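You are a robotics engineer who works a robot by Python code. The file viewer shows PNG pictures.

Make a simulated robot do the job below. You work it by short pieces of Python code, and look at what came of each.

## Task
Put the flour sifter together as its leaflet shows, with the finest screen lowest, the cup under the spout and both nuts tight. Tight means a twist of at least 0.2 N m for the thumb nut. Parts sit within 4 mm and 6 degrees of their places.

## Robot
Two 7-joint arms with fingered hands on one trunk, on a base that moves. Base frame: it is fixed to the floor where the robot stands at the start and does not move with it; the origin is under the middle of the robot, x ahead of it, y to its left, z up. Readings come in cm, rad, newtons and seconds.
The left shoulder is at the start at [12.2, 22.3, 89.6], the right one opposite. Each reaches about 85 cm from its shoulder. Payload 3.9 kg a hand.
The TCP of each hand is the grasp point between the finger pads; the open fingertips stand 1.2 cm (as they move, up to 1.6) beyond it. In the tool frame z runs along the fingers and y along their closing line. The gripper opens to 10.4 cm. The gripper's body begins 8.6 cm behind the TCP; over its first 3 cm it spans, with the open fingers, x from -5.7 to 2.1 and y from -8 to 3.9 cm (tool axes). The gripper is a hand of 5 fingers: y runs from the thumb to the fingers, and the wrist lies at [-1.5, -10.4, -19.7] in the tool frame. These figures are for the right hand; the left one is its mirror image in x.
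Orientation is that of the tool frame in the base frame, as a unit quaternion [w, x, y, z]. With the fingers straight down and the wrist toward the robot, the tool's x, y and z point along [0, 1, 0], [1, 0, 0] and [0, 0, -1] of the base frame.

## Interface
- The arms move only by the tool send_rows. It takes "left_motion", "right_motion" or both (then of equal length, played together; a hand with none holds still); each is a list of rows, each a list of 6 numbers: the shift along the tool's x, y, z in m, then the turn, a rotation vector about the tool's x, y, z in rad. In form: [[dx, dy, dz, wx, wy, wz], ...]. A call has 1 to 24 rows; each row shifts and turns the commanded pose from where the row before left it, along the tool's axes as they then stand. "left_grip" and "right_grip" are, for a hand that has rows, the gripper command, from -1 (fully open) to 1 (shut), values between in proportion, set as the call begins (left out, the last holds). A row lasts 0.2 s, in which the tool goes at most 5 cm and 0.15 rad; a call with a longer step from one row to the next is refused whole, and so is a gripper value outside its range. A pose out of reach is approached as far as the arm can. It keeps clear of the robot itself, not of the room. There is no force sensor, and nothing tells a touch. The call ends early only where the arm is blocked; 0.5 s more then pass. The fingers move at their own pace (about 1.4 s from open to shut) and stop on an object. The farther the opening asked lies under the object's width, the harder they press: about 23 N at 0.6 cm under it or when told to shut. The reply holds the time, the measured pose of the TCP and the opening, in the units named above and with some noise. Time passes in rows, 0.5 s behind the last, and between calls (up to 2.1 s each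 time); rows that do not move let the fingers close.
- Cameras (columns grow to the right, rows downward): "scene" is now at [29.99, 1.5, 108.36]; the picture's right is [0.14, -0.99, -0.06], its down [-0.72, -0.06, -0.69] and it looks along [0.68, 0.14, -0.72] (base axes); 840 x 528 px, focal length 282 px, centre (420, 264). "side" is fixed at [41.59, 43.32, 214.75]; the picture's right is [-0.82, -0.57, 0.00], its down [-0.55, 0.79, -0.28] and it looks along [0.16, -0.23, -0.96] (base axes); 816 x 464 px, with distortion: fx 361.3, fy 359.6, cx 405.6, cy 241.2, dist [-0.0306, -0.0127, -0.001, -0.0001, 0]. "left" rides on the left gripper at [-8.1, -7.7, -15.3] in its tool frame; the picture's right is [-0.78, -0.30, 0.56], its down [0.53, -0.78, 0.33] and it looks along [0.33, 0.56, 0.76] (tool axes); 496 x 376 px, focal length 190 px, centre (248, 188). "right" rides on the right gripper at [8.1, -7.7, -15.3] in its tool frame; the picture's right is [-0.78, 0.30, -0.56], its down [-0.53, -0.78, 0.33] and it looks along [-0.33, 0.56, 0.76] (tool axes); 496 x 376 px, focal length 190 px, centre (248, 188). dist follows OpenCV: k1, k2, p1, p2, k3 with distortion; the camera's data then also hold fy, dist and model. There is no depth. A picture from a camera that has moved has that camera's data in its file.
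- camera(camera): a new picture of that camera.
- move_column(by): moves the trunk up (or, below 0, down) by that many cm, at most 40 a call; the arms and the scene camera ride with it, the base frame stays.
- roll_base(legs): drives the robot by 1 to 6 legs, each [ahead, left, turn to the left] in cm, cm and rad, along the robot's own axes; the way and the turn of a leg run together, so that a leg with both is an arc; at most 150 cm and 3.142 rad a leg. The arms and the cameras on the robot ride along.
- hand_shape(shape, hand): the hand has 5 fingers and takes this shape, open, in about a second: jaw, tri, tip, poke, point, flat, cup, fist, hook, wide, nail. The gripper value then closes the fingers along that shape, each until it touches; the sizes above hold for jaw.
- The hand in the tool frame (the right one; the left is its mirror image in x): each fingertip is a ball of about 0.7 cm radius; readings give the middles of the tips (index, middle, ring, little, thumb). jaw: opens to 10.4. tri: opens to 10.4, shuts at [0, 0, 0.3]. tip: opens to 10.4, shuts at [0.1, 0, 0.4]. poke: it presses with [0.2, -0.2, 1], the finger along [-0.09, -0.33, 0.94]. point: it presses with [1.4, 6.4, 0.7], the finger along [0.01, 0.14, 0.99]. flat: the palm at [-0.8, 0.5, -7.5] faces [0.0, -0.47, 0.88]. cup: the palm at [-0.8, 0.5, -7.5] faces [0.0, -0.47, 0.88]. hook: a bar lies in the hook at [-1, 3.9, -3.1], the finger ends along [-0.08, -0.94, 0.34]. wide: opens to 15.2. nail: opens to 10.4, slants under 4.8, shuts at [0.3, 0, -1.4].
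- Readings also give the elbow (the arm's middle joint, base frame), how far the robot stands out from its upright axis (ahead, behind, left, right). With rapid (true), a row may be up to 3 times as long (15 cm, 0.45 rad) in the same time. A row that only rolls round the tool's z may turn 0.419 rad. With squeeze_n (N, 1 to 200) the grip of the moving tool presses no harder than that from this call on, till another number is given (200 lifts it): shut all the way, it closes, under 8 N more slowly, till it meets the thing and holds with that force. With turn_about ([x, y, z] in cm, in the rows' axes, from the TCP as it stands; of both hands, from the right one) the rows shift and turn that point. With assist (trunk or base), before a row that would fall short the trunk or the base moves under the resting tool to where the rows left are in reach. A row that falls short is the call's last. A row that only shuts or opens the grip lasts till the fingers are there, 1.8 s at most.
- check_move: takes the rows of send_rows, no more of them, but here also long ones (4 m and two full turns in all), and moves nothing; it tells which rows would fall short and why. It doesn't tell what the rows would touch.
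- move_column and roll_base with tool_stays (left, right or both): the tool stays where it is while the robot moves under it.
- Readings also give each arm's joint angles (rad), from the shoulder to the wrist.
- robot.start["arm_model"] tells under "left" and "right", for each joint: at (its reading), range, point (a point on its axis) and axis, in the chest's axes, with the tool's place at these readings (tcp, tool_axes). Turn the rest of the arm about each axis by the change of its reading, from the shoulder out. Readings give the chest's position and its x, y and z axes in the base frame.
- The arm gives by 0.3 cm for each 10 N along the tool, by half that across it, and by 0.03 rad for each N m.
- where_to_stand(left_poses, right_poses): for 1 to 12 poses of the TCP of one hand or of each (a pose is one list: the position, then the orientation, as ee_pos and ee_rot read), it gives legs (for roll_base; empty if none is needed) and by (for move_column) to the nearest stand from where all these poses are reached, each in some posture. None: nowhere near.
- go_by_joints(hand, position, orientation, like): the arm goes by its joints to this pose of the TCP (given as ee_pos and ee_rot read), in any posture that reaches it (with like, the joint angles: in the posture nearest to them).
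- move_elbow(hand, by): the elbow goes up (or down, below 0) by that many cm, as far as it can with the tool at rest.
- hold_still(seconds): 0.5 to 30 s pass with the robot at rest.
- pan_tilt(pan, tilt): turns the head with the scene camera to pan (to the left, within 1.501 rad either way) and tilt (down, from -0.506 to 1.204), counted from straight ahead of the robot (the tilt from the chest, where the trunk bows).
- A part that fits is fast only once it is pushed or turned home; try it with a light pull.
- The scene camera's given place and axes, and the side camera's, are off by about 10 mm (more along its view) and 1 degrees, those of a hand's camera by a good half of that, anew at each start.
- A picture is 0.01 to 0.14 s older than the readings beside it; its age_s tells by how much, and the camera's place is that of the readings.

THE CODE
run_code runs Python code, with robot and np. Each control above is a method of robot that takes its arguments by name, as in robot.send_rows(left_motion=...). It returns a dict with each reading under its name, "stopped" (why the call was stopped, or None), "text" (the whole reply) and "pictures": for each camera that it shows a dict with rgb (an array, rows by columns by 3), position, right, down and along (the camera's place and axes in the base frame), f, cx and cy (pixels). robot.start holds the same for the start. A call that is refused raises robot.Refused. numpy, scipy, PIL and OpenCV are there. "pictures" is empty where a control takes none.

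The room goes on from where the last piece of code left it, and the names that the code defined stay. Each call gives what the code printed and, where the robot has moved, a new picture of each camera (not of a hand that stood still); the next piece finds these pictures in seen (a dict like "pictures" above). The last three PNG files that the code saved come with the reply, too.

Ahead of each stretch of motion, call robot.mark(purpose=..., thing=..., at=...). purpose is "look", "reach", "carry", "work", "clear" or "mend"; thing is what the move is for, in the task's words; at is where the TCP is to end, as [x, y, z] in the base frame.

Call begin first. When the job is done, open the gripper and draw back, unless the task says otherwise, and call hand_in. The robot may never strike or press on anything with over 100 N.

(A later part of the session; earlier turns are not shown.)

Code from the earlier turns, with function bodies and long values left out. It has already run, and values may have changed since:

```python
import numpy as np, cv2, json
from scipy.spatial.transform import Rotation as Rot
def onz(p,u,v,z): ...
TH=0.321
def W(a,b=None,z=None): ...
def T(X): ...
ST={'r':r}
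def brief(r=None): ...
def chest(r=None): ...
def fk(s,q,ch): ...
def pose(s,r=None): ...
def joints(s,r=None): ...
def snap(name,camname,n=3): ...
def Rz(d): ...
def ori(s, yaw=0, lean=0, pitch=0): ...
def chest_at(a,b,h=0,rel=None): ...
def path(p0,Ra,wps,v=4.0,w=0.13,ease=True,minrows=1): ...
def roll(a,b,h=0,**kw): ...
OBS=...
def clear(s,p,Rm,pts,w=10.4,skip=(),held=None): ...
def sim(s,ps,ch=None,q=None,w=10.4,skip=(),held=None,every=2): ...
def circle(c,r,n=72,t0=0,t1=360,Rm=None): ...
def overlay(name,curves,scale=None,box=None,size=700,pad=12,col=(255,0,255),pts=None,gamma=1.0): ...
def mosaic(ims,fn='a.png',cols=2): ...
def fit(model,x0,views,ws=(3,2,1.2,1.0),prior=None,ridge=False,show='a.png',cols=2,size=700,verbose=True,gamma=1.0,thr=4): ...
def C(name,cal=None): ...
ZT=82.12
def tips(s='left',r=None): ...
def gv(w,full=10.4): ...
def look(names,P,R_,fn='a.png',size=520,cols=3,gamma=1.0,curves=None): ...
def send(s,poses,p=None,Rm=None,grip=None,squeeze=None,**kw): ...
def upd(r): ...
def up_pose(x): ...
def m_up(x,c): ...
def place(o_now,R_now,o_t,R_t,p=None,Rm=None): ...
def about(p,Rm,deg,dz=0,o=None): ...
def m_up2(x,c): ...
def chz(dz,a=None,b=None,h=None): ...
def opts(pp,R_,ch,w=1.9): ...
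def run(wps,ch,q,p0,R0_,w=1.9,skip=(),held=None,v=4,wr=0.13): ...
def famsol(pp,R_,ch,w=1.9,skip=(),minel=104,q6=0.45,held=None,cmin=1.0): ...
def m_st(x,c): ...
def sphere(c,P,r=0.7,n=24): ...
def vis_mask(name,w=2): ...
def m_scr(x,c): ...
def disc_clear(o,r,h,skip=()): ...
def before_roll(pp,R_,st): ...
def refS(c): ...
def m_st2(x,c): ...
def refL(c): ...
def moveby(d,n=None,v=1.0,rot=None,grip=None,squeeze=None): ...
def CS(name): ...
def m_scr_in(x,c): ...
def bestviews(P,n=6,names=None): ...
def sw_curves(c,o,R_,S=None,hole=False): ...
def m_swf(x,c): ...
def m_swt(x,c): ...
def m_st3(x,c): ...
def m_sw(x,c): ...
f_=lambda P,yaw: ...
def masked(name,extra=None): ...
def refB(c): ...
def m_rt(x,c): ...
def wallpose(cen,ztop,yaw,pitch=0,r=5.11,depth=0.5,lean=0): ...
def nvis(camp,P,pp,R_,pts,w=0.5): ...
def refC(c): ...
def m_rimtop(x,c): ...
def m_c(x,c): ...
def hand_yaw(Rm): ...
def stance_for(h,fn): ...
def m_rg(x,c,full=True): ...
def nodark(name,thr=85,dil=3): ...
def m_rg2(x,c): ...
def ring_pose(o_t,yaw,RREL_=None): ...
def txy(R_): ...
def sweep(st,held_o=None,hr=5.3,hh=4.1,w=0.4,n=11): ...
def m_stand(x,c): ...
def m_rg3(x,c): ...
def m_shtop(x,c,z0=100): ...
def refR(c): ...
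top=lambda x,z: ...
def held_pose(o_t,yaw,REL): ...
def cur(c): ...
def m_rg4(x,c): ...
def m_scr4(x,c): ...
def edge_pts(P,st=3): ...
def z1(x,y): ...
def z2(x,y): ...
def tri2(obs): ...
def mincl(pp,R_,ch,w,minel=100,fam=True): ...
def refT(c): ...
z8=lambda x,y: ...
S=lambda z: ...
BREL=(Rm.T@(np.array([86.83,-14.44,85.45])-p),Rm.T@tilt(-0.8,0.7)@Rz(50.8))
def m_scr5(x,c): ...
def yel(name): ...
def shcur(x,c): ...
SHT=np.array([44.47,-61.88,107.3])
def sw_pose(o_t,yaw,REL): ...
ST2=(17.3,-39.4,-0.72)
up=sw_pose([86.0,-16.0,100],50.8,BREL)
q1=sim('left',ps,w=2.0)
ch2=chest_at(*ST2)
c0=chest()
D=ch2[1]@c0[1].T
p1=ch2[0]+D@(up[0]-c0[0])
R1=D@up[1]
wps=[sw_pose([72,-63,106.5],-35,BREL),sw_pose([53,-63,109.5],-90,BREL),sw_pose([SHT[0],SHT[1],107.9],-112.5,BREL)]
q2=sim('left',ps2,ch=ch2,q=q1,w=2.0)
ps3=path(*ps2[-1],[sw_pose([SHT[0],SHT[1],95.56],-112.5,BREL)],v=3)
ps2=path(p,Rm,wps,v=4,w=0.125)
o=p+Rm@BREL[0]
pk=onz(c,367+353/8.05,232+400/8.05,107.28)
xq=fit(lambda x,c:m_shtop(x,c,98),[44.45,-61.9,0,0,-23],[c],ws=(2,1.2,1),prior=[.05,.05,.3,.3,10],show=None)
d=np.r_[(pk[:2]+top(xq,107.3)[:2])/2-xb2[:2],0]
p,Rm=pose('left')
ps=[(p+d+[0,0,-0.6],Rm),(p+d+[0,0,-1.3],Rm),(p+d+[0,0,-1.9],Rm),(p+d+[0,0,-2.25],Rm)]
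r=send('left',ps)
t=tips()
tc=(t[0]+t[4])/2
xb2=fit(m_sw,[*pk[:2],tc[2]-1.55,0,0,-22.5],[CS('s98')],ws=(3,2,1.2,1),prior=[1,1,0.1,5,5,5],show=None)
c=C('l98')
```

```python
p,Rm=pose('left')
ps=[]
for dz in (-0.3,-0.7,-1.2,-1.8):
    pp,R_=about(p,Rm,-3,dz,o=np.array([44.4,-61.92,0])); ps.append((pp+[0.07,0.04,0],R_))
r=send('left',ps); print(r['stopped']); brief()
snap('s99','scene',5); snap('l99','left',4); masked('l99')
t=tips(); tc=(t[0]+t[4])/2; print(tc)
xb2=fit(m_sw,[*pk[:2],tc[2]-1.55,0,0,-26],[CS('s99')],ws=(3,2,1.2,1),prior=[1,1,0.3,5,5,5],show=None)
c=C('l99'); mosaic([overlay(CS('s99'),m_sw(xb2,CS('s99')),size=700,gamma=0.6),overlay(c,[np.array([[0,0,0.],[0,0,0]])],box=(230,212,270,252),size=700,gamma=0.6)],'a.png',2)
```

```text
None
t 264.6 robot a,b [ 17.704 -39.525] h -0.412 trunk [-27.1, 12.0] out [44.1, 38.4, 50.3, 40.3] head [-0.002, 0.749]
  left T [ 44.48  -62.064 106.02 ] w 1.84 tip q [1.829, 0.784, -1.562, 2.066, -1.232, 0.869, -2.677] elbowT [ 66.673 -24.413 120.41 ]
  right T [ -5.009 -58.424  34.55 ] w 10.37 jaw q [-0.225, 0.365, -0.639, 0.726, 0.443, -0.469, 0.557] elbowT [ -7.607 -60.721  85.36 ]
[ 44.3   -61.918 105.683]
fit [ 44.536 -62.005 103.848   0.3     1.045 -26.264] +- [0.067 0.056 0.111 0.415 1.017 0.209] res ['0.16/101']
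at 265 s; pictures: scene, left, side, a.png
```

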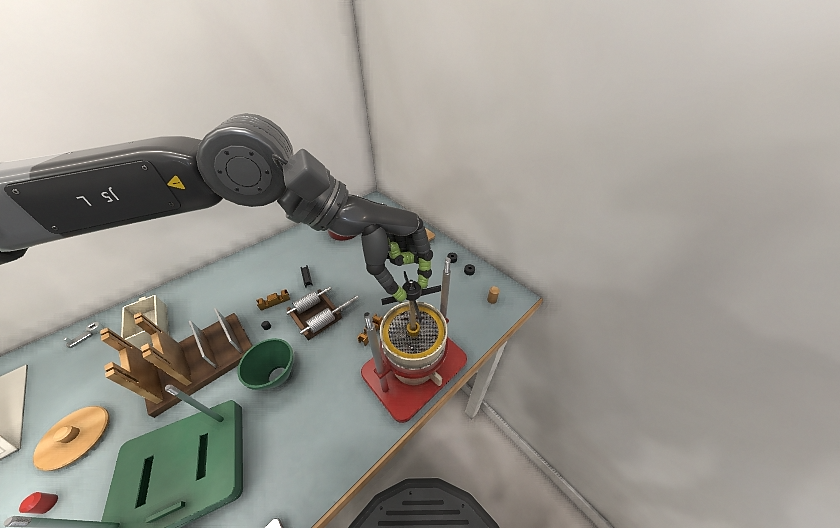

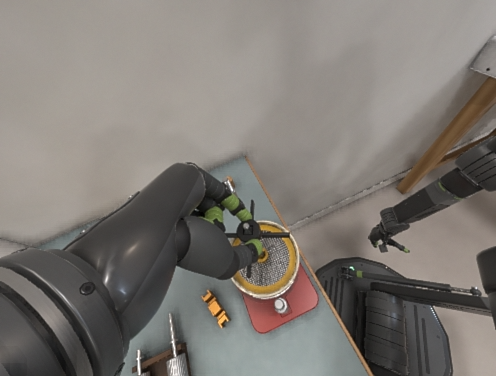

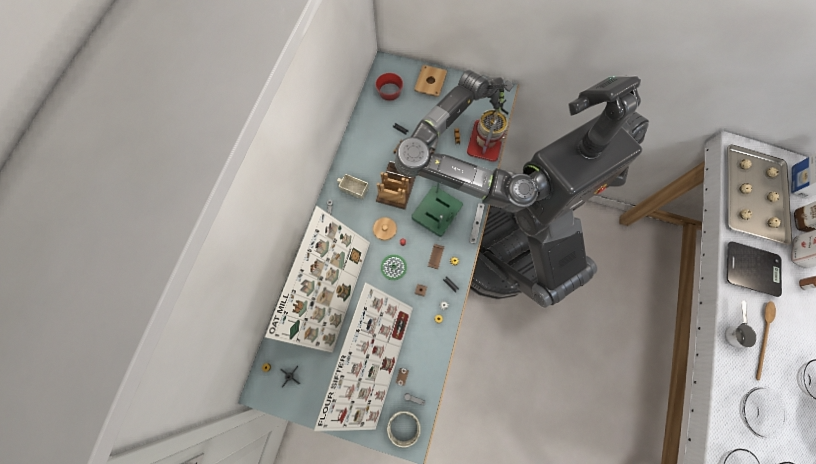

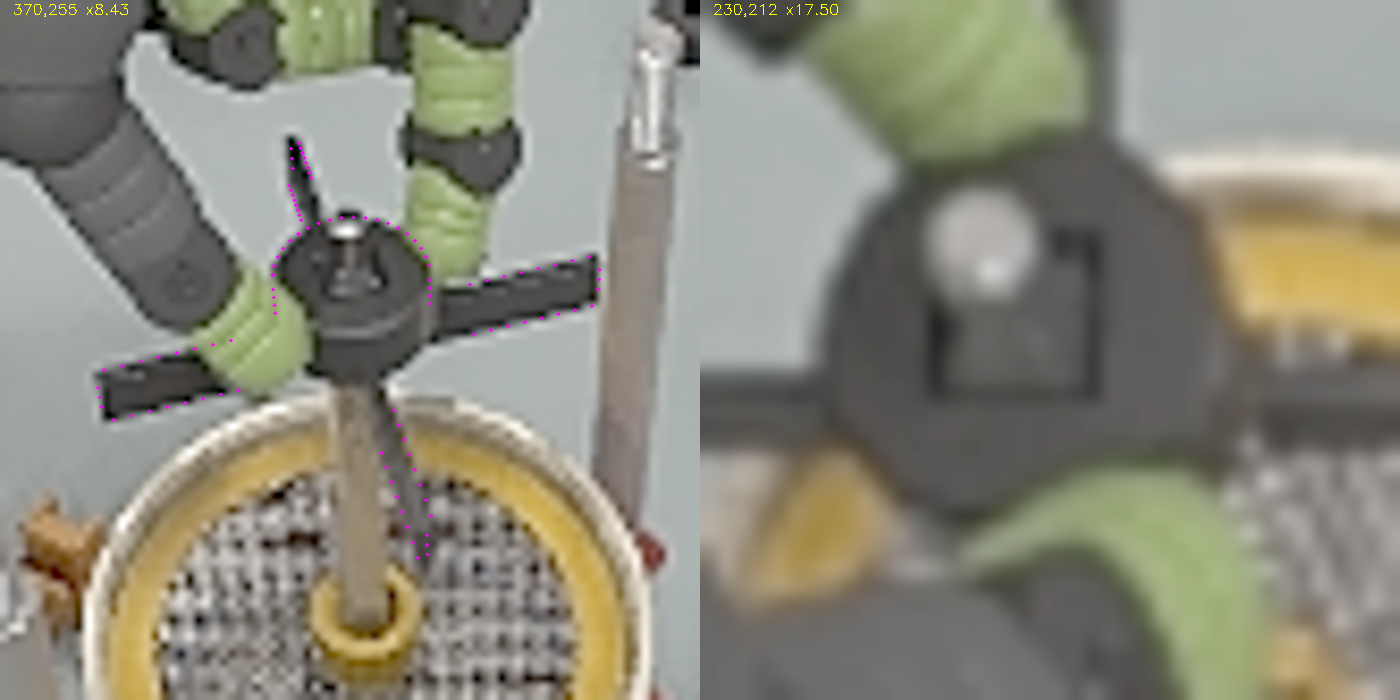

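```python
p,Rm=pose('left')
ps=path(p,Rm,[(p+[0.0,0.05,-7.6],Rm)],v=1.5)+[(p+[0.0,0.05,-8.1],Rm),(p+[0,0.05,-8.45],Rm)]
sim('left',ps,w=2,skip=('shaft',),every=3)
r=send('left',ps); print(r['stopped']); brief()
snap('s100','scene',5); snap('l100','left',4); masked('l100')
t=tips(); tc=(t[0]+t[4])/2; print(tc)
xb2=fit(m_swt,[*pk[:2],tc[2]-1.65,0,0,-26],[CS('s100')],ws=(2,1.2,1),prior=[1,1,0.3,5,5,5],show=None)
c=C('l100'); mosaic([overlay(CS('s100'),m_swt(xb2,CS('s100')),size=800,gamma=0.7,pad=18),overlay(c,[np.array([[0,0,0.],[0,0,0]])],box=(190,175,320,305),size=800,gamma=0.7)],'a.png',2)
```

```text
0 [ 44. -62. 105.] [ 1.81  0.78 -1.57  2.06 -1.25  0.86 -2.68]  el [ 67. -24. 120.] 3.2 index-rodR
3 [ 44. -62. 102.] [ 1.75  0.78 -1.63  2.08 -1.33  0.79 -2.69]  el [ 67. -24. 119.] 2.6 index-rodR
6 [ 44. -62.  98.] [ 1.7   0.78 -1.67  2.08 -1.4   0.74 -2.69]  el [ 67. -24. 117.] 2.5 palmI-rodR
8 [ 44. -62.  98.] [ 1.69  0.78 -1.68  2.08 -1.42  0.73 -2.69]  el [ 67. -24. 117.] 2.4 wrist-rodL
None
t 266.8 robot a,b [ 17.704 -39.525] h -0.412 trunk [-27.1, 12.0] out [44.0, 38.4, 50.8, 40.4] head [-0.002, 0.749]
  left T [ 44.42  -61.928  97.86 ] w 1.87 tip q [1.7, 0.791, -1.686, 2.1, -1.414, 0.719, -2.686] elbowT [ 66.897 -24.087 117.11 ]
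  right T [ -5.019 -58.421  34.55 ] w 10.37 jaw q [-0.229, 0.368, -0.637, 0.735, 0.44, -0.473, 0.562] elbowT [ -7.838 -60.718  85.34 ]
[ 44.24  -61.783  97.523]
fit [ 44.274 -61.694  95.619   0.      0.    -26.   ] +- [0.015 0.015 0.177 5.    5.    5.   ] res ['0.37/87']
at 267 s; pictures: scene, left, side, a.png
```

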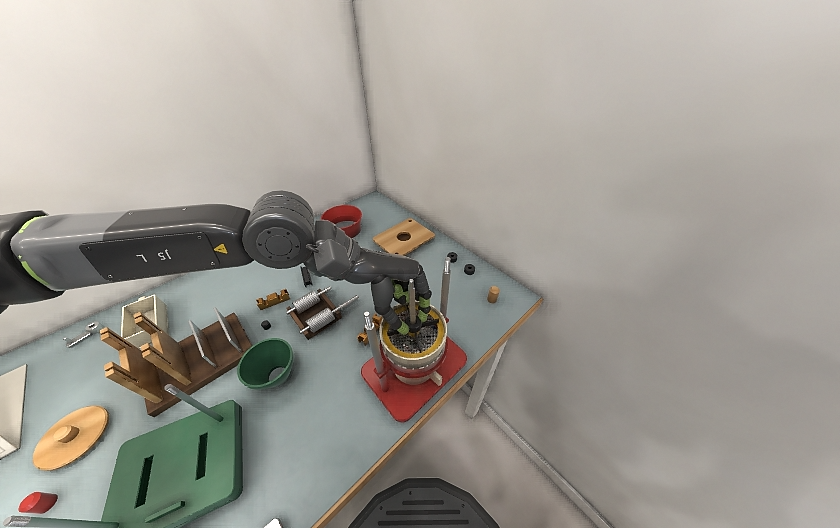

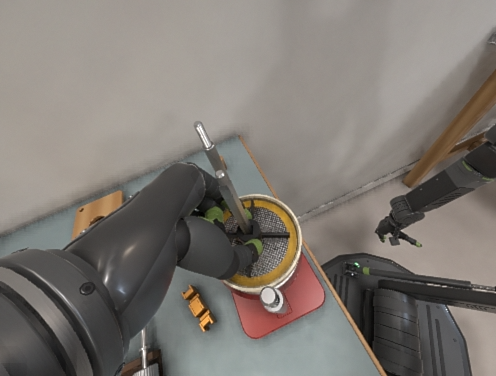

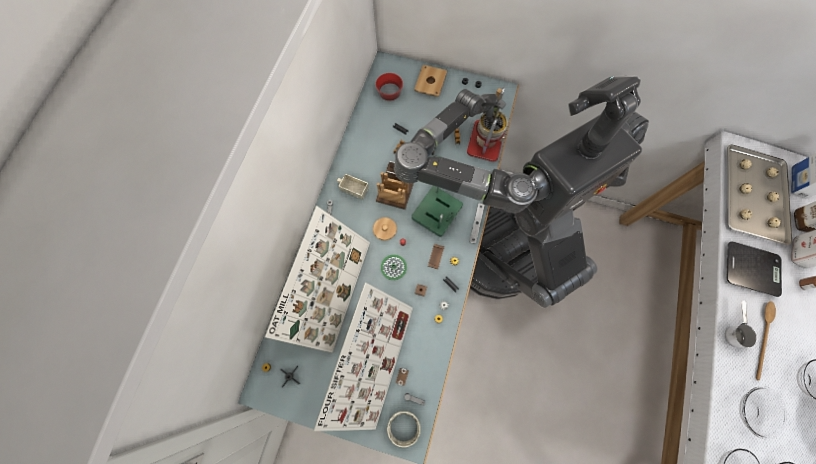

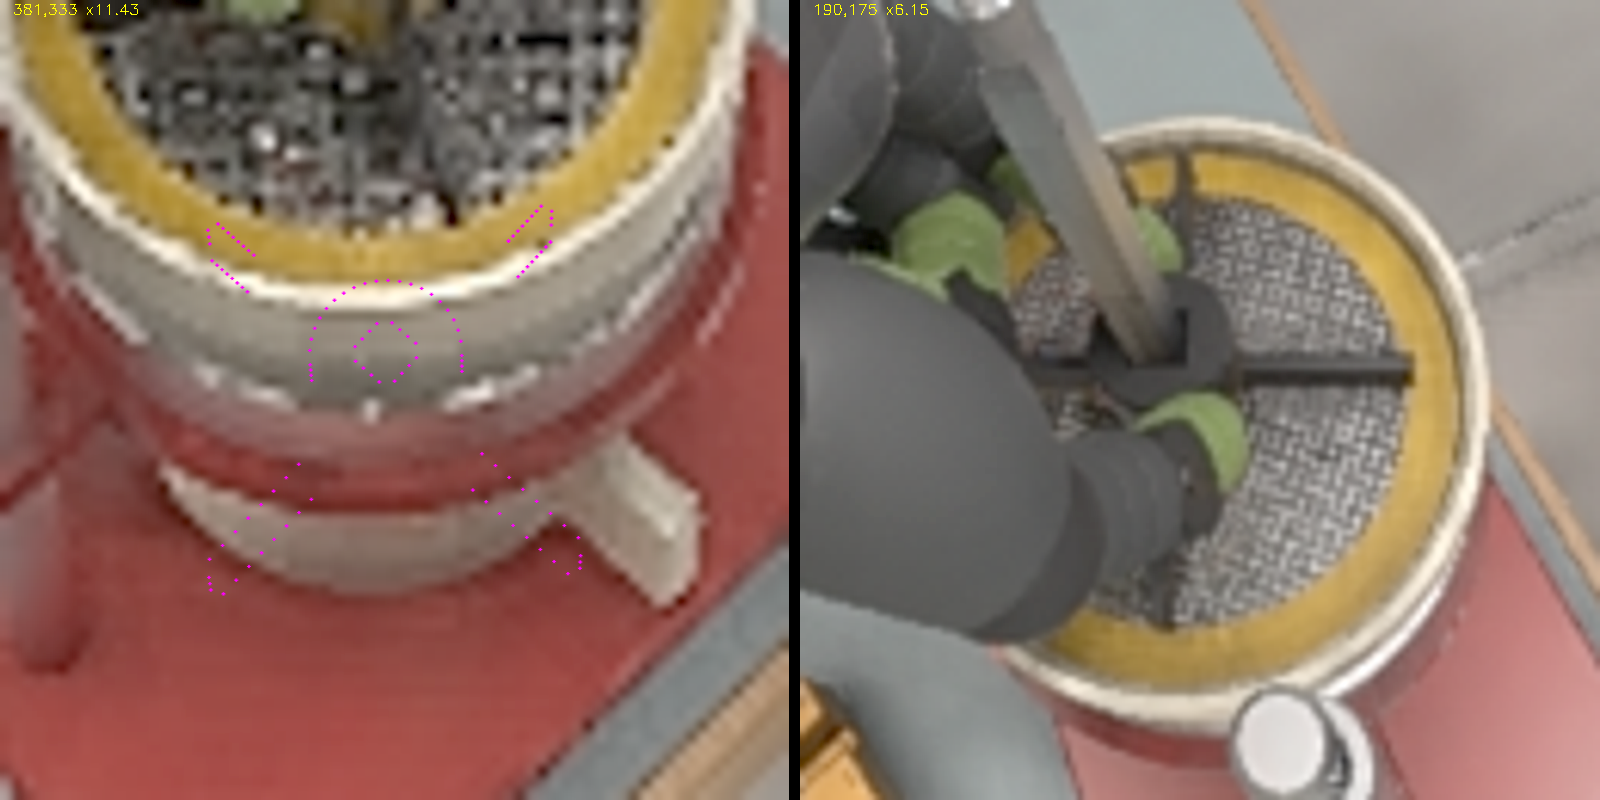

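```python
xb2=fit(m_sw,[44.4,-61.87,95.8,0,0,-26],[CS('s100')],ws=(2,1.2,1),prior=[.1,.1,0.5,2,2,5],show=None)
c=CS('s100'); mosaic([overlay(c,m_sw(xb2,c),size=800,gamma=0.7,pad=18)],'a.png',1)
print(chest()[0])
xs=fit(m_scr5,[44.45,-61.9,95.05,0,0],[yel('s100')],ws=(1.2,1),prior=[1,1,0.05,1,1],show=None)
```

```text
fit [ 44.42  -61.93   95.81   -2.192   1.729 -27.683] +- [0.055 0.047 0.117 0.606 1.042 0.211] res ['0.25/101']
[ 16.299 -38.141 115.72 ]
fit [ 44.529 -61.889  95.048   0.172  -0.44 ] +- [0.023 0.021 0.046 0.413 0.383] res ['0.11/73']
at 267 s; pictures: a.png
```

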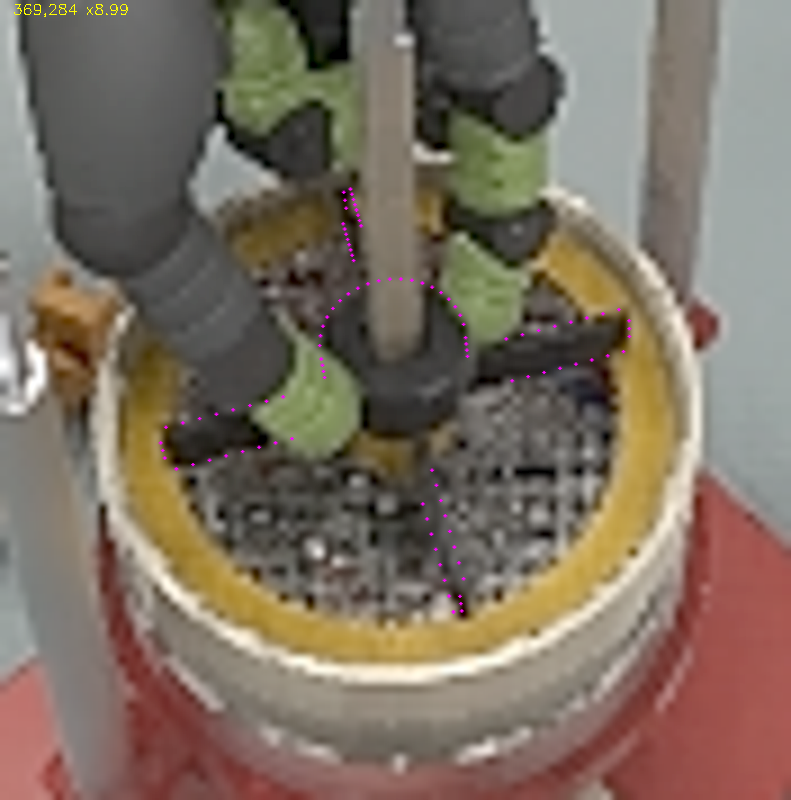

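```python
p,Rm=pose('left')
r=send('left',[(p+[0.03,0,-0.22],Rm)]*1)
robot.mark(purpose='clear',thing='sweeper',at=W(47,-62,110).tolist())
p,Rm=pose('left'); r=send('left',[(p,Rm)],grip=gv(3.9)); print(r['left_width'])
snap('s101','scene',4); snap('l101','left',3); masked('l101')
xb2=fit(m_sw,[44.45,-61.9,95.55,0,0,-27],[CS('s101')],ws=(2,1.2,1),prior=[.1,.1,0.5,2,2,5],show='a.png',gamma=0.7)
def legs_via(sts):
    x,y,th=ST['r']['robot x, y, heading']; out=[]
    for a,b,h in sts:
        X=W(a,b,0)[:2]; d=X-[x,y]; c,s=np.cos(th),np.sin(th); d=np.array([c*d[0]+s*d[1],-s*d[0]+c*d[1]]); ph=TH+h-th
        if abs(ph)>1e-4: d=np.linalg.solve(np.array([[np.sin(ph),-(1-np.cos(ph))],[1-np.cos(ph),np.sin(ph)]])/ph,d)
        out.append([float(d[0]),float(d[1]),float(ph)]); x,y,th=X[0],X[1],TH+h
    return out
def sweep2(sts,held_o=None,hr=5.3,hh=4.1,w=0.4,n=6,pq=None):
    x,y,h=ST['r']['robot x, y, heading']; c0=chest(); p,Rm,q=(*pose('left'),joints('left')) if pq is None else pq
    for L in legs_via(sts):
        for t in np.linspace(0,1,n)[1:]:
            th=L[2]*t
            d=(np.array([[np.sin(th),-(1-np.cos(th))],[1-np.cos(th),np.sin(th)]])/L[2])@np.array(L[:2]) if abs(L[2])>1e-6 else np.array(L[:2])*t
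            X=np.array([x,y])+np.array([[np.cos(h),-np.sin(h)],[np.sin(h),np.cos(h)]])@d; a,b=T([X[0],X[1],0])[:2]
            c1=chest_at(a,b,h+th-TH); D=c1[1]@c0[1].T; pp=c1[0]+D@(p-c0[0]); R_=D@Rm; pts=fk('left',q,c1)[2]
            s='(%.0f,%.0f,%.2f) leg %.0f tcp %s %.1f %s-%s'%((a,b,h+th-TH,min(np.hypot(a-42,b-56),np.hypot(a-42,b+89)),pp.round(0))+clear('left',pp,R_,pts,w)[0])
            if held_o is not None: s+='  held %.1f %s'%disc_clear(pp+R_@held_o-[0,0,hh],hr,hh)
            print(s)
        x,y,h=X[0],X[1],h+L[2]
def rollv(sts,**kw): return upd(robot.roll_base(legs=legs_via(sts),**kw))
look(['s72','l71','l72'],[47,46,84],10,fn='b.png',size=600)
```

```text
3.95
fit [ 44.408 -61.931  95.719  -0.637   2.058 -28.162] +- [0.055 0.045 0.115 0.583 0.993 0.196] res ['0.23/97']
at 269 s; pictures: scene, left, side, a.png, b.png
```

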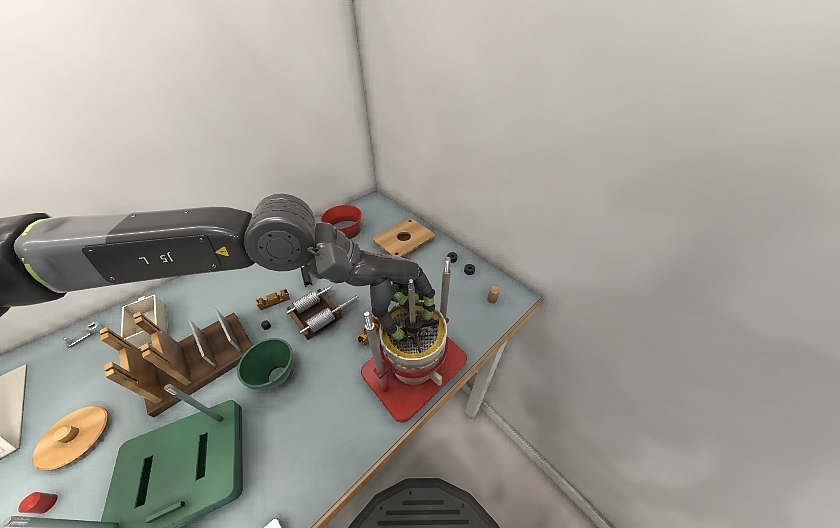

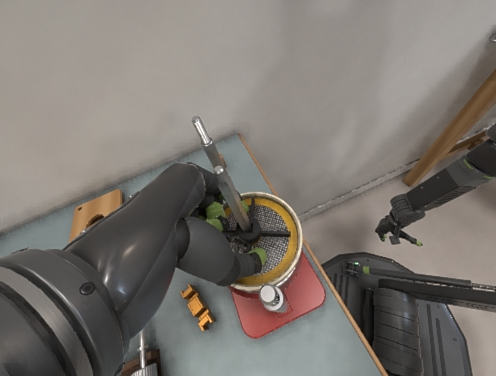

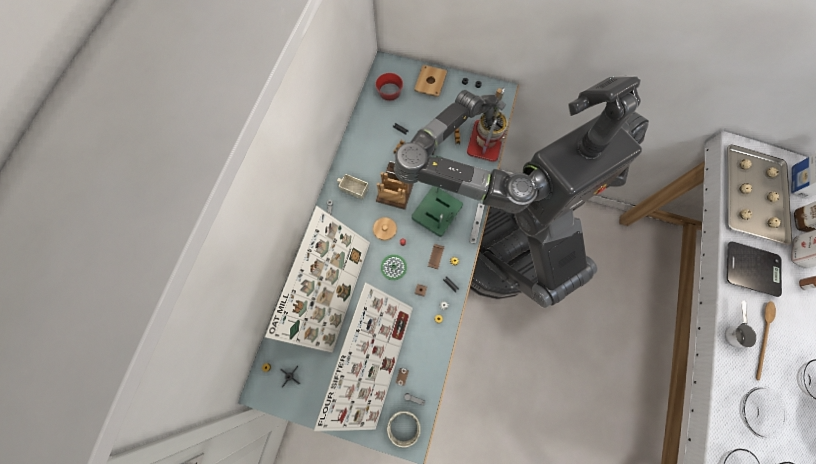

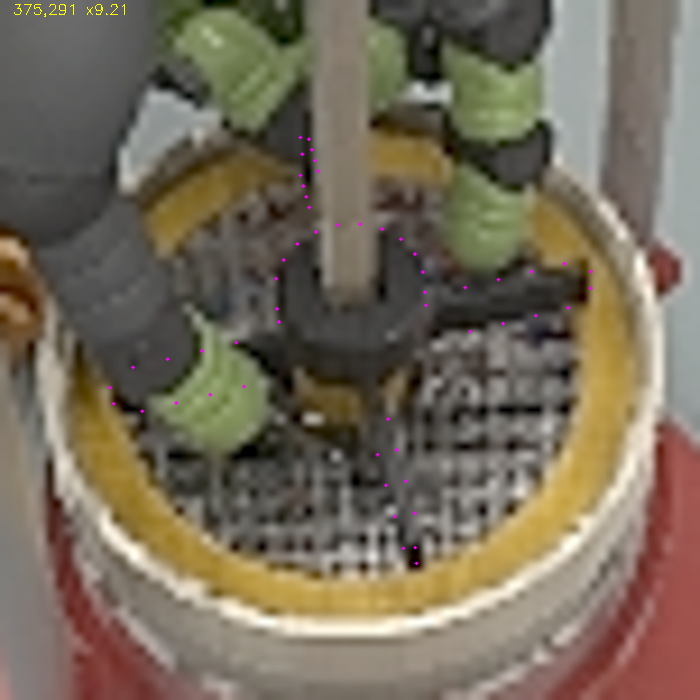

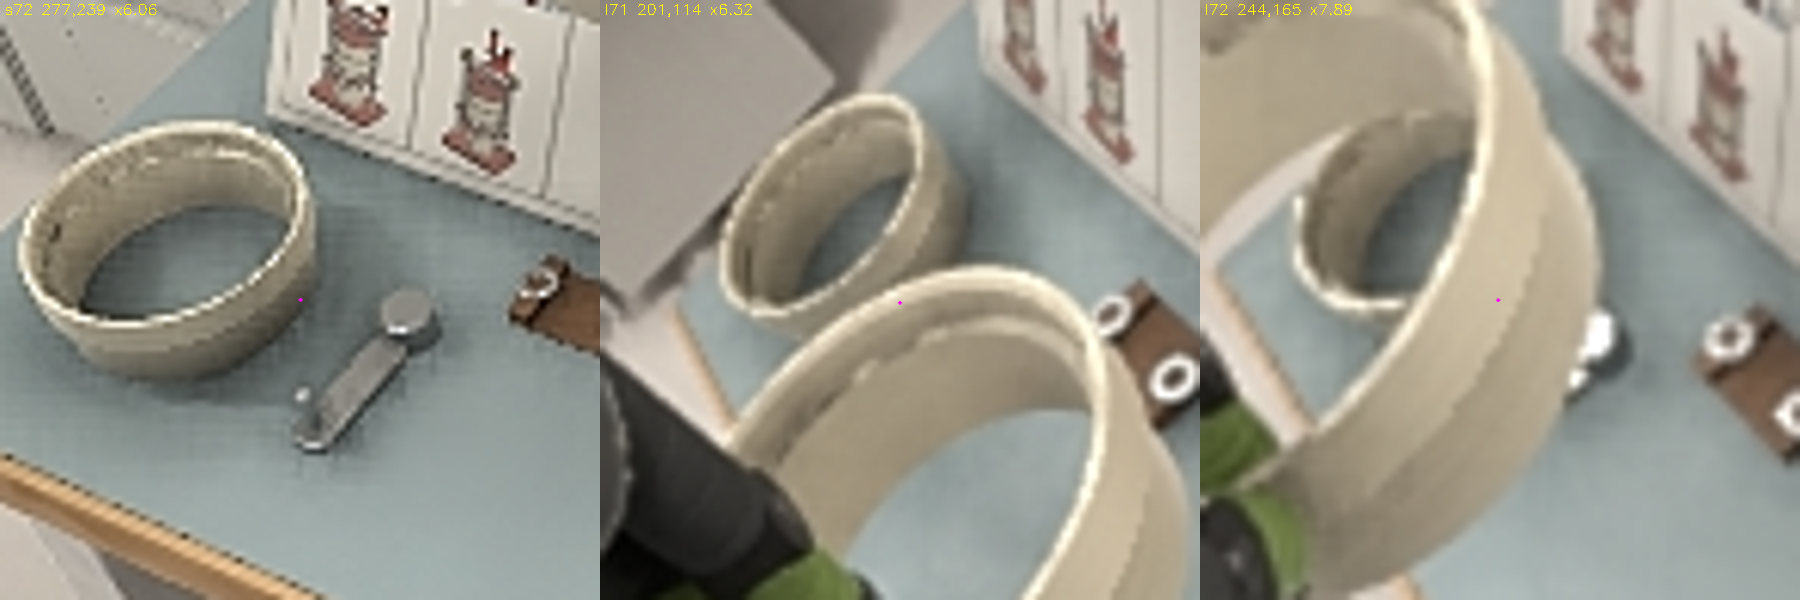

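```python
OBS['ring1']=(np.vstack([circle(np.r_[44.4,-61.88,z],5.1,40) for z in (94.5,96.1)]),0.2)
x=fit(m_rg2,[46.95,51.68,ZT+4.1,0,0],[CS('s72')],ws=(2,1.2,1),prior=[1,1,.02,.05,.05],show=None); RING2=x[:2]
ck=[onz(CS('s72'),277+u/6.06,239+v/6.06,z) for u,v,z in ((405,312,ZT+1.3),(312,440,ZT+0.4))]; print(np.round(ck,1))
OBS['crankO']=(np.array([ck[0],ck[1]+[0,0,1.6],(ck[0]+ck[1])/2]),0.9)
p,Rm=pose('left'); q0=joints('left')
for st,yw in [((9,20,0.35),60),((9,14,0.45),62),((9,8,0.55),66),((8,26,0.3),60),((10,14,0.6),66)]:
    pR,RR_=ring_pose([*RING2,ZT+4.1],yw); ch=chest_at(*st)
    pre=before_roll(pR+[0,0,24.5],RR_,st)
    wps=[(p+[0.3,0,4],Rm),(p+[1.5,0,9],Rz(6)@Rm),(np.array([49.5,-61.5,110.5]),ori('left',-66,20,0)),pre]
    q1,_,s1=run(wps,chest(),q0,p,Rm,w=3.9,skip=('shaft',))
    q2,_,s2=run([(pR,RR_)],ch,q1,pR+[0,0,24.5],RR_,w=2.4)
    print(st,pre[0].round(0),round(hand_yaw(pre[1])),'\n  ',s1,'\n  ',s2)
```

```text
fit [46.965 51.729 86.238  0.033 -0.025] +- [0.016 0.02  0.019 0.047 0.048] res ['0.13/164']
[[48.5 42.4 83.4]
 [42.6 42.6 82.5]]
(9, 20, 0.35) [ 58. -58. 110.] -2 
   n16 err0.000 mg0.21(j6) q6 0.75..1.80 dq0.18 cl 2.6 palmI-rodR qend [ 2.35  0.4  -1.93  2.1  -1.72  1.8  -0.93] el [ 59. -31. 135.] 
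   n8 err0.000 mg0.22(j6) q6 1.68..1.78 dq0.08 cl 1.7 thumb-crankO qend [ 1.85  0.21 -2.29  2.08 -2.18  1.68 -0.47] el [ 31.  58. 122.]
(9, 14, 0.45) [ 62. -60. 110.] -6 
   n16 err0.000 mg0.28(j6) q6 0.75..1.72 dq0.17 cl 2.6 palmI-rodR qend [ 2.31  0.46 -1.95  2.03 -1.83  1.72 -1.08] el [ 60. -30. 134.] 
   n8 err0.000 mg0.29(j6) q6 1.61..1.71 dq0.08 cl 1.7 thumb-crankO qend [ 1.83  0.3  -2.26  2.   -2.29  1.61 -0.64] el [ 25.  56. 121.]
(9, 8, 0.55) [ 65. -63. 110.] -8 
   n16 err0.000 mg0.31(j7) q6 0.75..1.65 dq0.17 cl 2.6 palmI-rodR qend [ 2.26  0.45 -1.96  1.89 -1.91  1.65 -1.2 ] el [ 61. -31. 133.] 
   n8 err0.000 mg0.33(j3) q6 1.52..1.64 dq0.07 cl 1.6 thumb-crankO qend [ 1.8   0.33 -2.24  1.86 -2.33  1.52 -0.79] el [ 21.  52. 120.]
(8, 26, 0.3) [ 54. -60. 110.] 1 
   n17 err0.000 mg0.18(j6) q6 0.75..1.83 dq0.17 cl 2.6 palmI-rodR qend [ 2.36  0.26 -1.9   2.04 -1.61  1.83 -0.82] el [ 56. -35. 137.] 
   n8 err0.000 mg0.19(j6) q6 1.67..1.81 dq0.08 cl 1.7 thumb-crankO qend [ 1.88  0.04 -2.28  2.01 -2.01  1.67 -0.37] el [ 34.  57. 123.]
(10, 14, 0.6) [ 58. -65. 110.] -10 
   n15 err0.000 mg0.31(j7) q6 0.75..1.68 dq0.18 cl 2.6 palmI-rodR qend [ 2.28  0.28 -1.92  1.9  -1.81  1.68 -1.09] el [ 58. -36. 135.] 
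   n8 err0.000 mg0.32(j3) q6 1.56..1.67 dq0.07 cl 1.6 thumb-crankO qend [ 1.83  0.12 -2.24  1.88 -2.22  1.56 -0.66] el [ 24.  54. 121.]
at 269 s; pictures: none, as the robot has not moved
```

```python
STR=(9,17,0.42); pR,RR_=ring_pose([*RING2,ZT+4.1],58)
p,Rm=pose('left'); pre=before_roll(pR+[0,0,24.5],RR_,STR)
wps=[(p+[0.3,0,4],Rm),(p+[1.5,0,9],Rz(6)@Rm),(np.array([49.5,-61.5,110.5]),ori('left',-66,20,0)),pre]
ps=path(p,Rm,wps); 
for pp,R_ in ps[:7]: print(pp.round(1),'%.1f %s-%s'%clear('left',pp,R_,fk('left',joints('left'),chest())[2],3.9,skip=[k for k in OBS if k!='shaft'])[0])
r=send('left',ps[:5]); print(r['stopped'])
robot.mark(purpose='reach',thing='ring',at=W(*pR).tolist())
r=send('left',ps[5:],grip=gv(2.6)); print(r['stopped']); brief()
snap('s102','scene',5)
VIA=[(10.5,-11,-0.15),STR]; sweep2(VIA,w=2.6)
xb2=fit(m_sw,[44.45,-61.9,95.55,0,0,-27],[CS('s102')],ws=(2,1.2,1),prior=[.1,.1,0.5,2,2,5],show='a.png',gamma=0.7)
```

```text
[ 44.6 -61.9  99.4] 0.9 palmI-shaft
[ 45.1 -61.9 103.3] 1.1 thumb-shaft
[ 46.1 -61.9 106.5] 1.4 thumb-shaft
[ 47.1 -61.8 108.4] 2.0 thumb-shaft
[ 48.2 -61.7 109.8] 3.1 thumb-shaft
[ 49.2 -61.5 110.5] 4.1 thumb-shaft
[ 50.3 -61.4 110.5] 4.7 thumb-shaft
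None
None
t 273.1 robot a,b [ 17.704 -39.525] h -0.412 trunk [-27.1, 12.0] out [48.3, 38.4, 41.6, 40.4] head [-0.002, 0.749]
  left T [ 59.47  -59.229 110.54 ] w 2.64 tip q [2.332, 0.447, -1.918, 2.096, -1.803, 1.738, -1.044] elbowT [ 60.011 -30.629 134.66 ]
  right T [ -5.025 -58.44   34.54 ] w 10.37 jaw q [-0.232, 0.368, -0.63, 0.742, 0.436, -0.476, 0.56] elbowT [ -7.924 -60.405  85.49 ]
(18,-34,-0.62) leg 61 tcp [ 61. -48. 111.] 14.1 wrist-rodL
(17,-28,-0.50) leg 66 tcp [ 62. -37. 111.] 11.4 thumb-grodR
(15,-22,-0.38) leg 72 tcp [ 61. -26. 111.] 11.5 thumb-grodR
(13,-16,-0.27) leg 78 tcp [ 59. -15. 111.] 11.1 thumb-grodL
(10,-11,-0.15) leg 74 tcp [ 56.  -4. 111.] 16.0 thumb-grodL
(11,-5,-0.04) leg 69 tcp [ 56.   6. 111.] 11.9 index-leafA
(12,0,0.08) leg 63 tcp [ 55.  17. 111.] 11.5 index-leafA
(12,6,0.19) leg 59 tcp [ 52.  27. 111.] 14.0 index-leafA
(11,12,0.31) leg 54 tcp [ 49.  38. 111.] 17.4 index-leafA
(9,17,0.42) leg 51 tcp [ 44.  47. 111.] 21.9 index-leafA
fit [ 44.426 -61.924  95.747   0.471   0.294 -27.551] +- [0.056 0.046 0.117 0.497 0.94  0.185] res ['0.17/101']
at 273 s; pictures: scene, left, side, a.png
```

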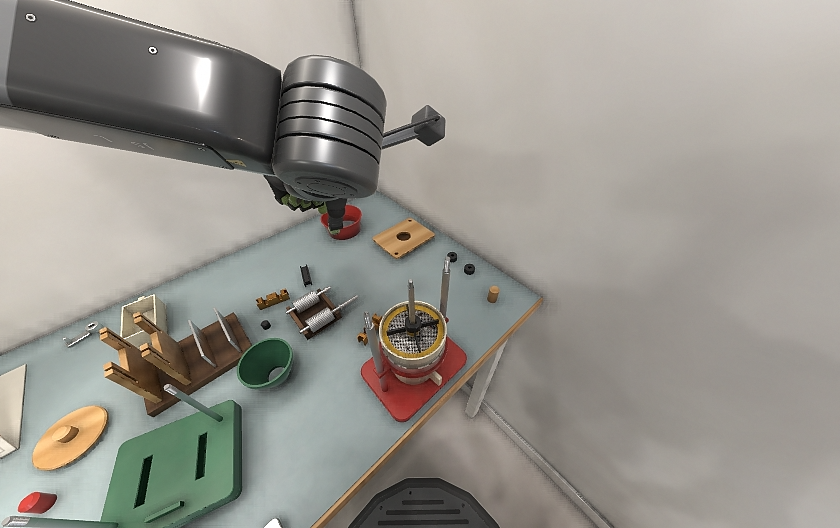

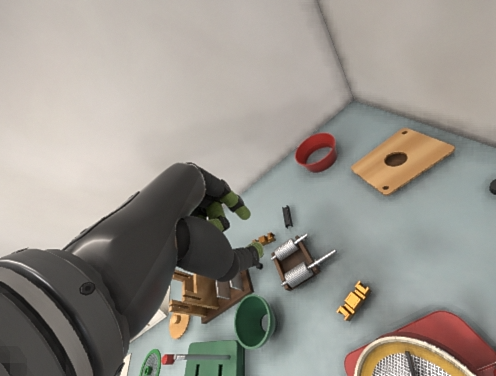

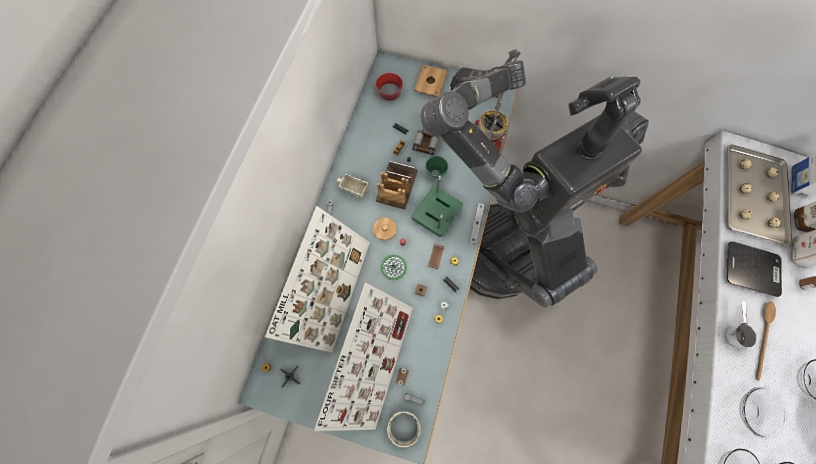

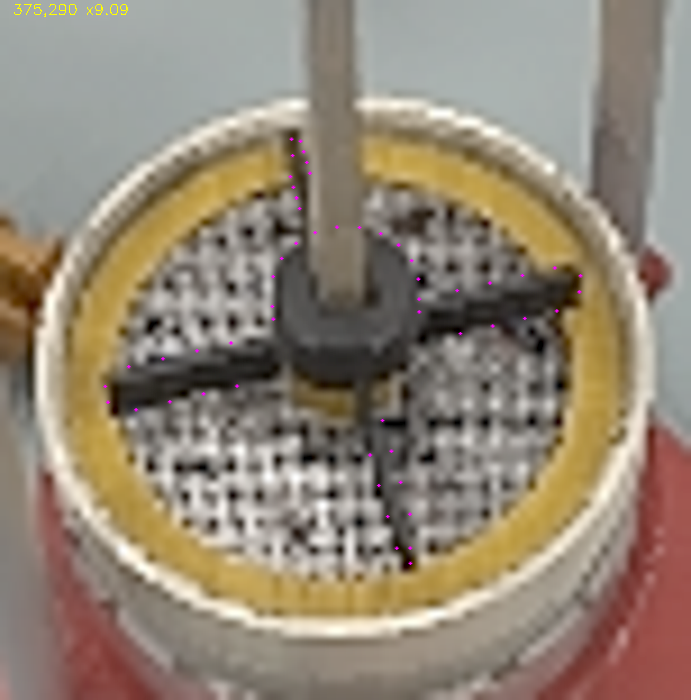

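```python
r=rollv(VIA); print(r['stopped']); brief()
snap('s103','scene',5); snap('l103','left',4); masked('l103'); nodark('s103')
x=fit(m_rg2,[*RING2,ZT+4.1,0,0],[CS('s103')],ws=(3,2,1.2,1),prior=[1,1,.02,.05,.05],show='a.png',size=600)
xl=fit(m_rg2,[*RING2,ZT+4.1,0,0],[C('l103')],ws=(3,2,1.2,1),prior=[1,1,.02,.05,.05],show='b.png',size=600)
```

```text
None
t 276.9 robot a,b [ 8.946 16.795] h 0.752 trunk [-27.1, 12.1] out [48.3, 38.4, 41.3, 40.6] head [-0.002, 0.749]
  left T [ 43.987  47.319 110.56 ] w 2.64 tip q [2.332, 0.447, -1.918, 2.096, -1.803, 1.738, -1.044] elbowT [ 18.034  59.373 134.89 ]
  right T [ 17.591 -11.529  34.45 ] w 10.37 jaw q [-0.232, 0.368, -0.63, 0.742, 0.435, -0.476, 0.56] elbowT [ 18.242 -14.96   85.14 ]
fit [46.971 51.751 86.236  0.037 -0.027] +- [0.017 0.017 0.019 0.049 0.049] res ['0.17/115']
fit [47.001 51.849 86.24  -0.006  0.003] +- [0.01  0.011 0.018 0.048 0.049] res ['0.16/168']
at 277 s; pictures: scene, right, left, side, a.png, b.png
```

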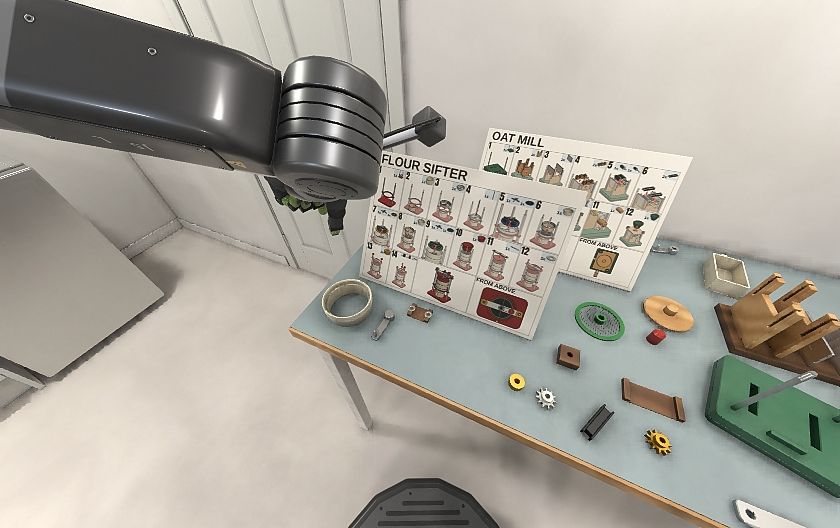

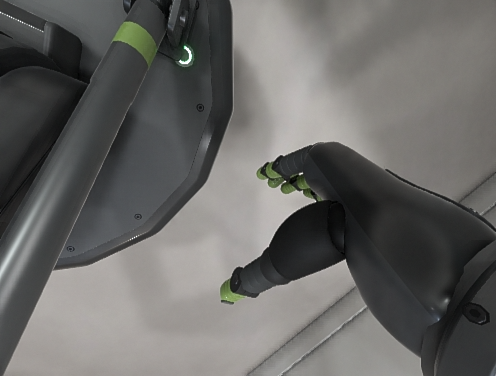

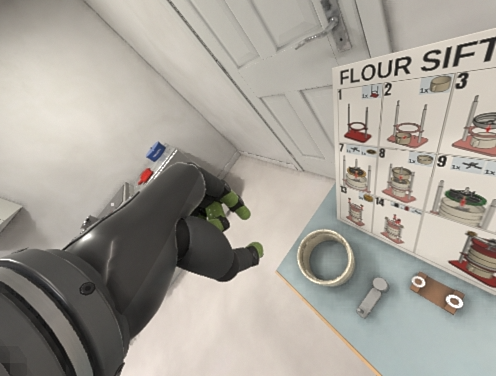

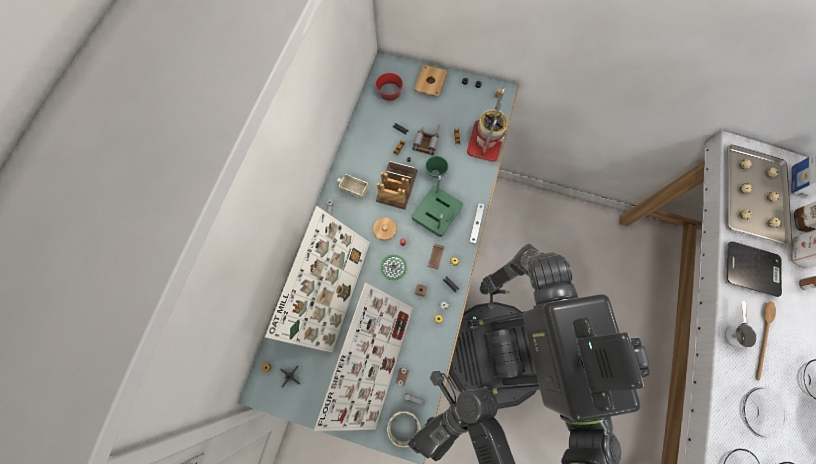

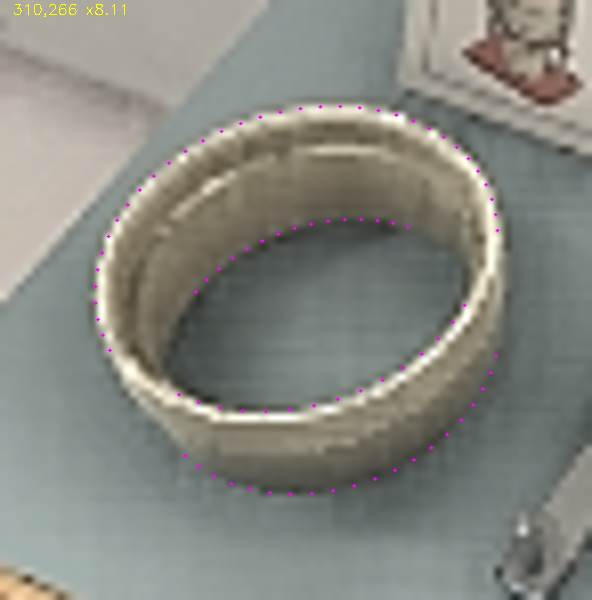

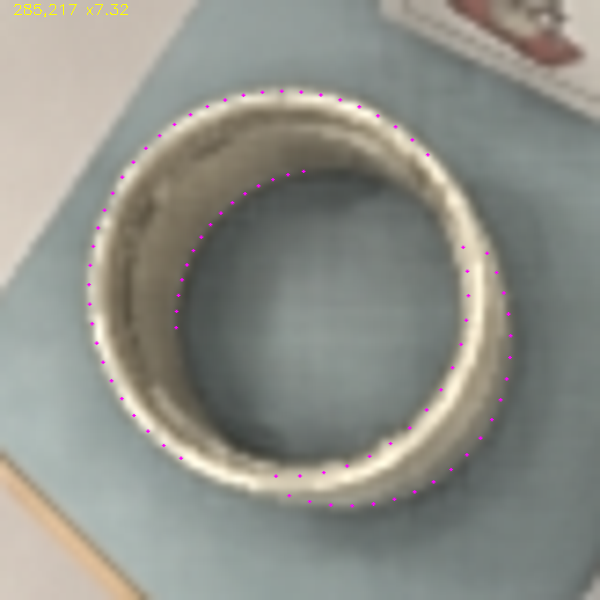

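```python
RING2=np.array([46.98,51.78])
pa,Ra=ring_pose([*RING2,86.24],58); pR,RR_=wallpose(RING2,86.24,58,13,depth=0.6); print(pa,pR,Rot.from_matrix(Ra@RR_.T).as_rotvec(degrees=True))
p,Rm=pose('left'); ps=path(p,Rm,[(pR+[0,0,1.8],RR_)],v=3.8); sim('left',ps+[(pR,RR_)],w=2.6,every=3)
r=send('left',ps); print(r['stopped']); brief()
snap('l104','left',4); masked('l104'); nodark('l104')
xl=fit(m_rg2,[*RING2,86.24,0,0],[C('l104')],ws=(3,2,1.2,1),prior=[1,1,.5,.3,.3],show='b.png',size=700)
t=tips(); tc=(t[0]+t[4])/2; print(t[[0,4]],tc,np.linalg.norm(tc[:2]-xl[:2]),tc[2]-xl[2], np.linalg.norm(tc[:2]-RING2))
```

```text
[43.937 47.438 85.981] [44.295 47.577 85.997] [ 1.679 -1.17  -0.026]
0 [ 44.  47. 108.] [ 2.29  0.43 -1.95  2.1  -1.84  1.72 -1.01]  el [ 19.  59. 134.] 20.8 index-leafA
3 [44. 47. 97.] [ 2.08  0.37 -2.11  2.14 -2.06  1.65 -0.8 ]  el [ 23.  59. 128.] 10.9 thumb-crankO
6 [44. 48. 88.] [ 1.88  0.31 -2.23  2.07 -2.25  1.6  -0.67]  el [ 26.  59. 122.] 2.9 thumb-crankO
7 [44. 48. 86.] [ 1.84  0.3  -2.26  2.05 -2.28  1.59 -0.65]  el [ 26.  58. 121.] 2.0 thumb-crankO
None
t 278.7 robot a,b [ 8.933 16.821] h 0.752 trunk [-27.1, 12.1] out [48.8, 38.5, 38.4, 40.5] head [-0.002, 0.749]
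  left T [44.167 47.733 88.01 ] w 2.64 tip q [1.89, 0.326, -2.225, 2.094, -2.241, 1.606, -0.667] elbowT [ 25.858  59.322 122.12 ]
  right T [ 17.566 -11.447  34.53 ] w 10.37 jaw q [-0.236, 0.372, -0.628, 0.75, 0.433, -0.48, 0.564] elbowT [ 18.432 -15.118  85.55 ]
fit [47.102 51.699 86.213  0.69  -0.254] +- [0.012 0.033 0.035 0.164 0.206] res ['0.10/71']
[[45.374 49.484 88.09 ]
 [43.121 46.036 87.304]] [44.248 47.76  87.697] 4.864682255810164 1.4834005783846607 4.860934329993872
at 279 s; pictures: scene, left, side, b.png
```

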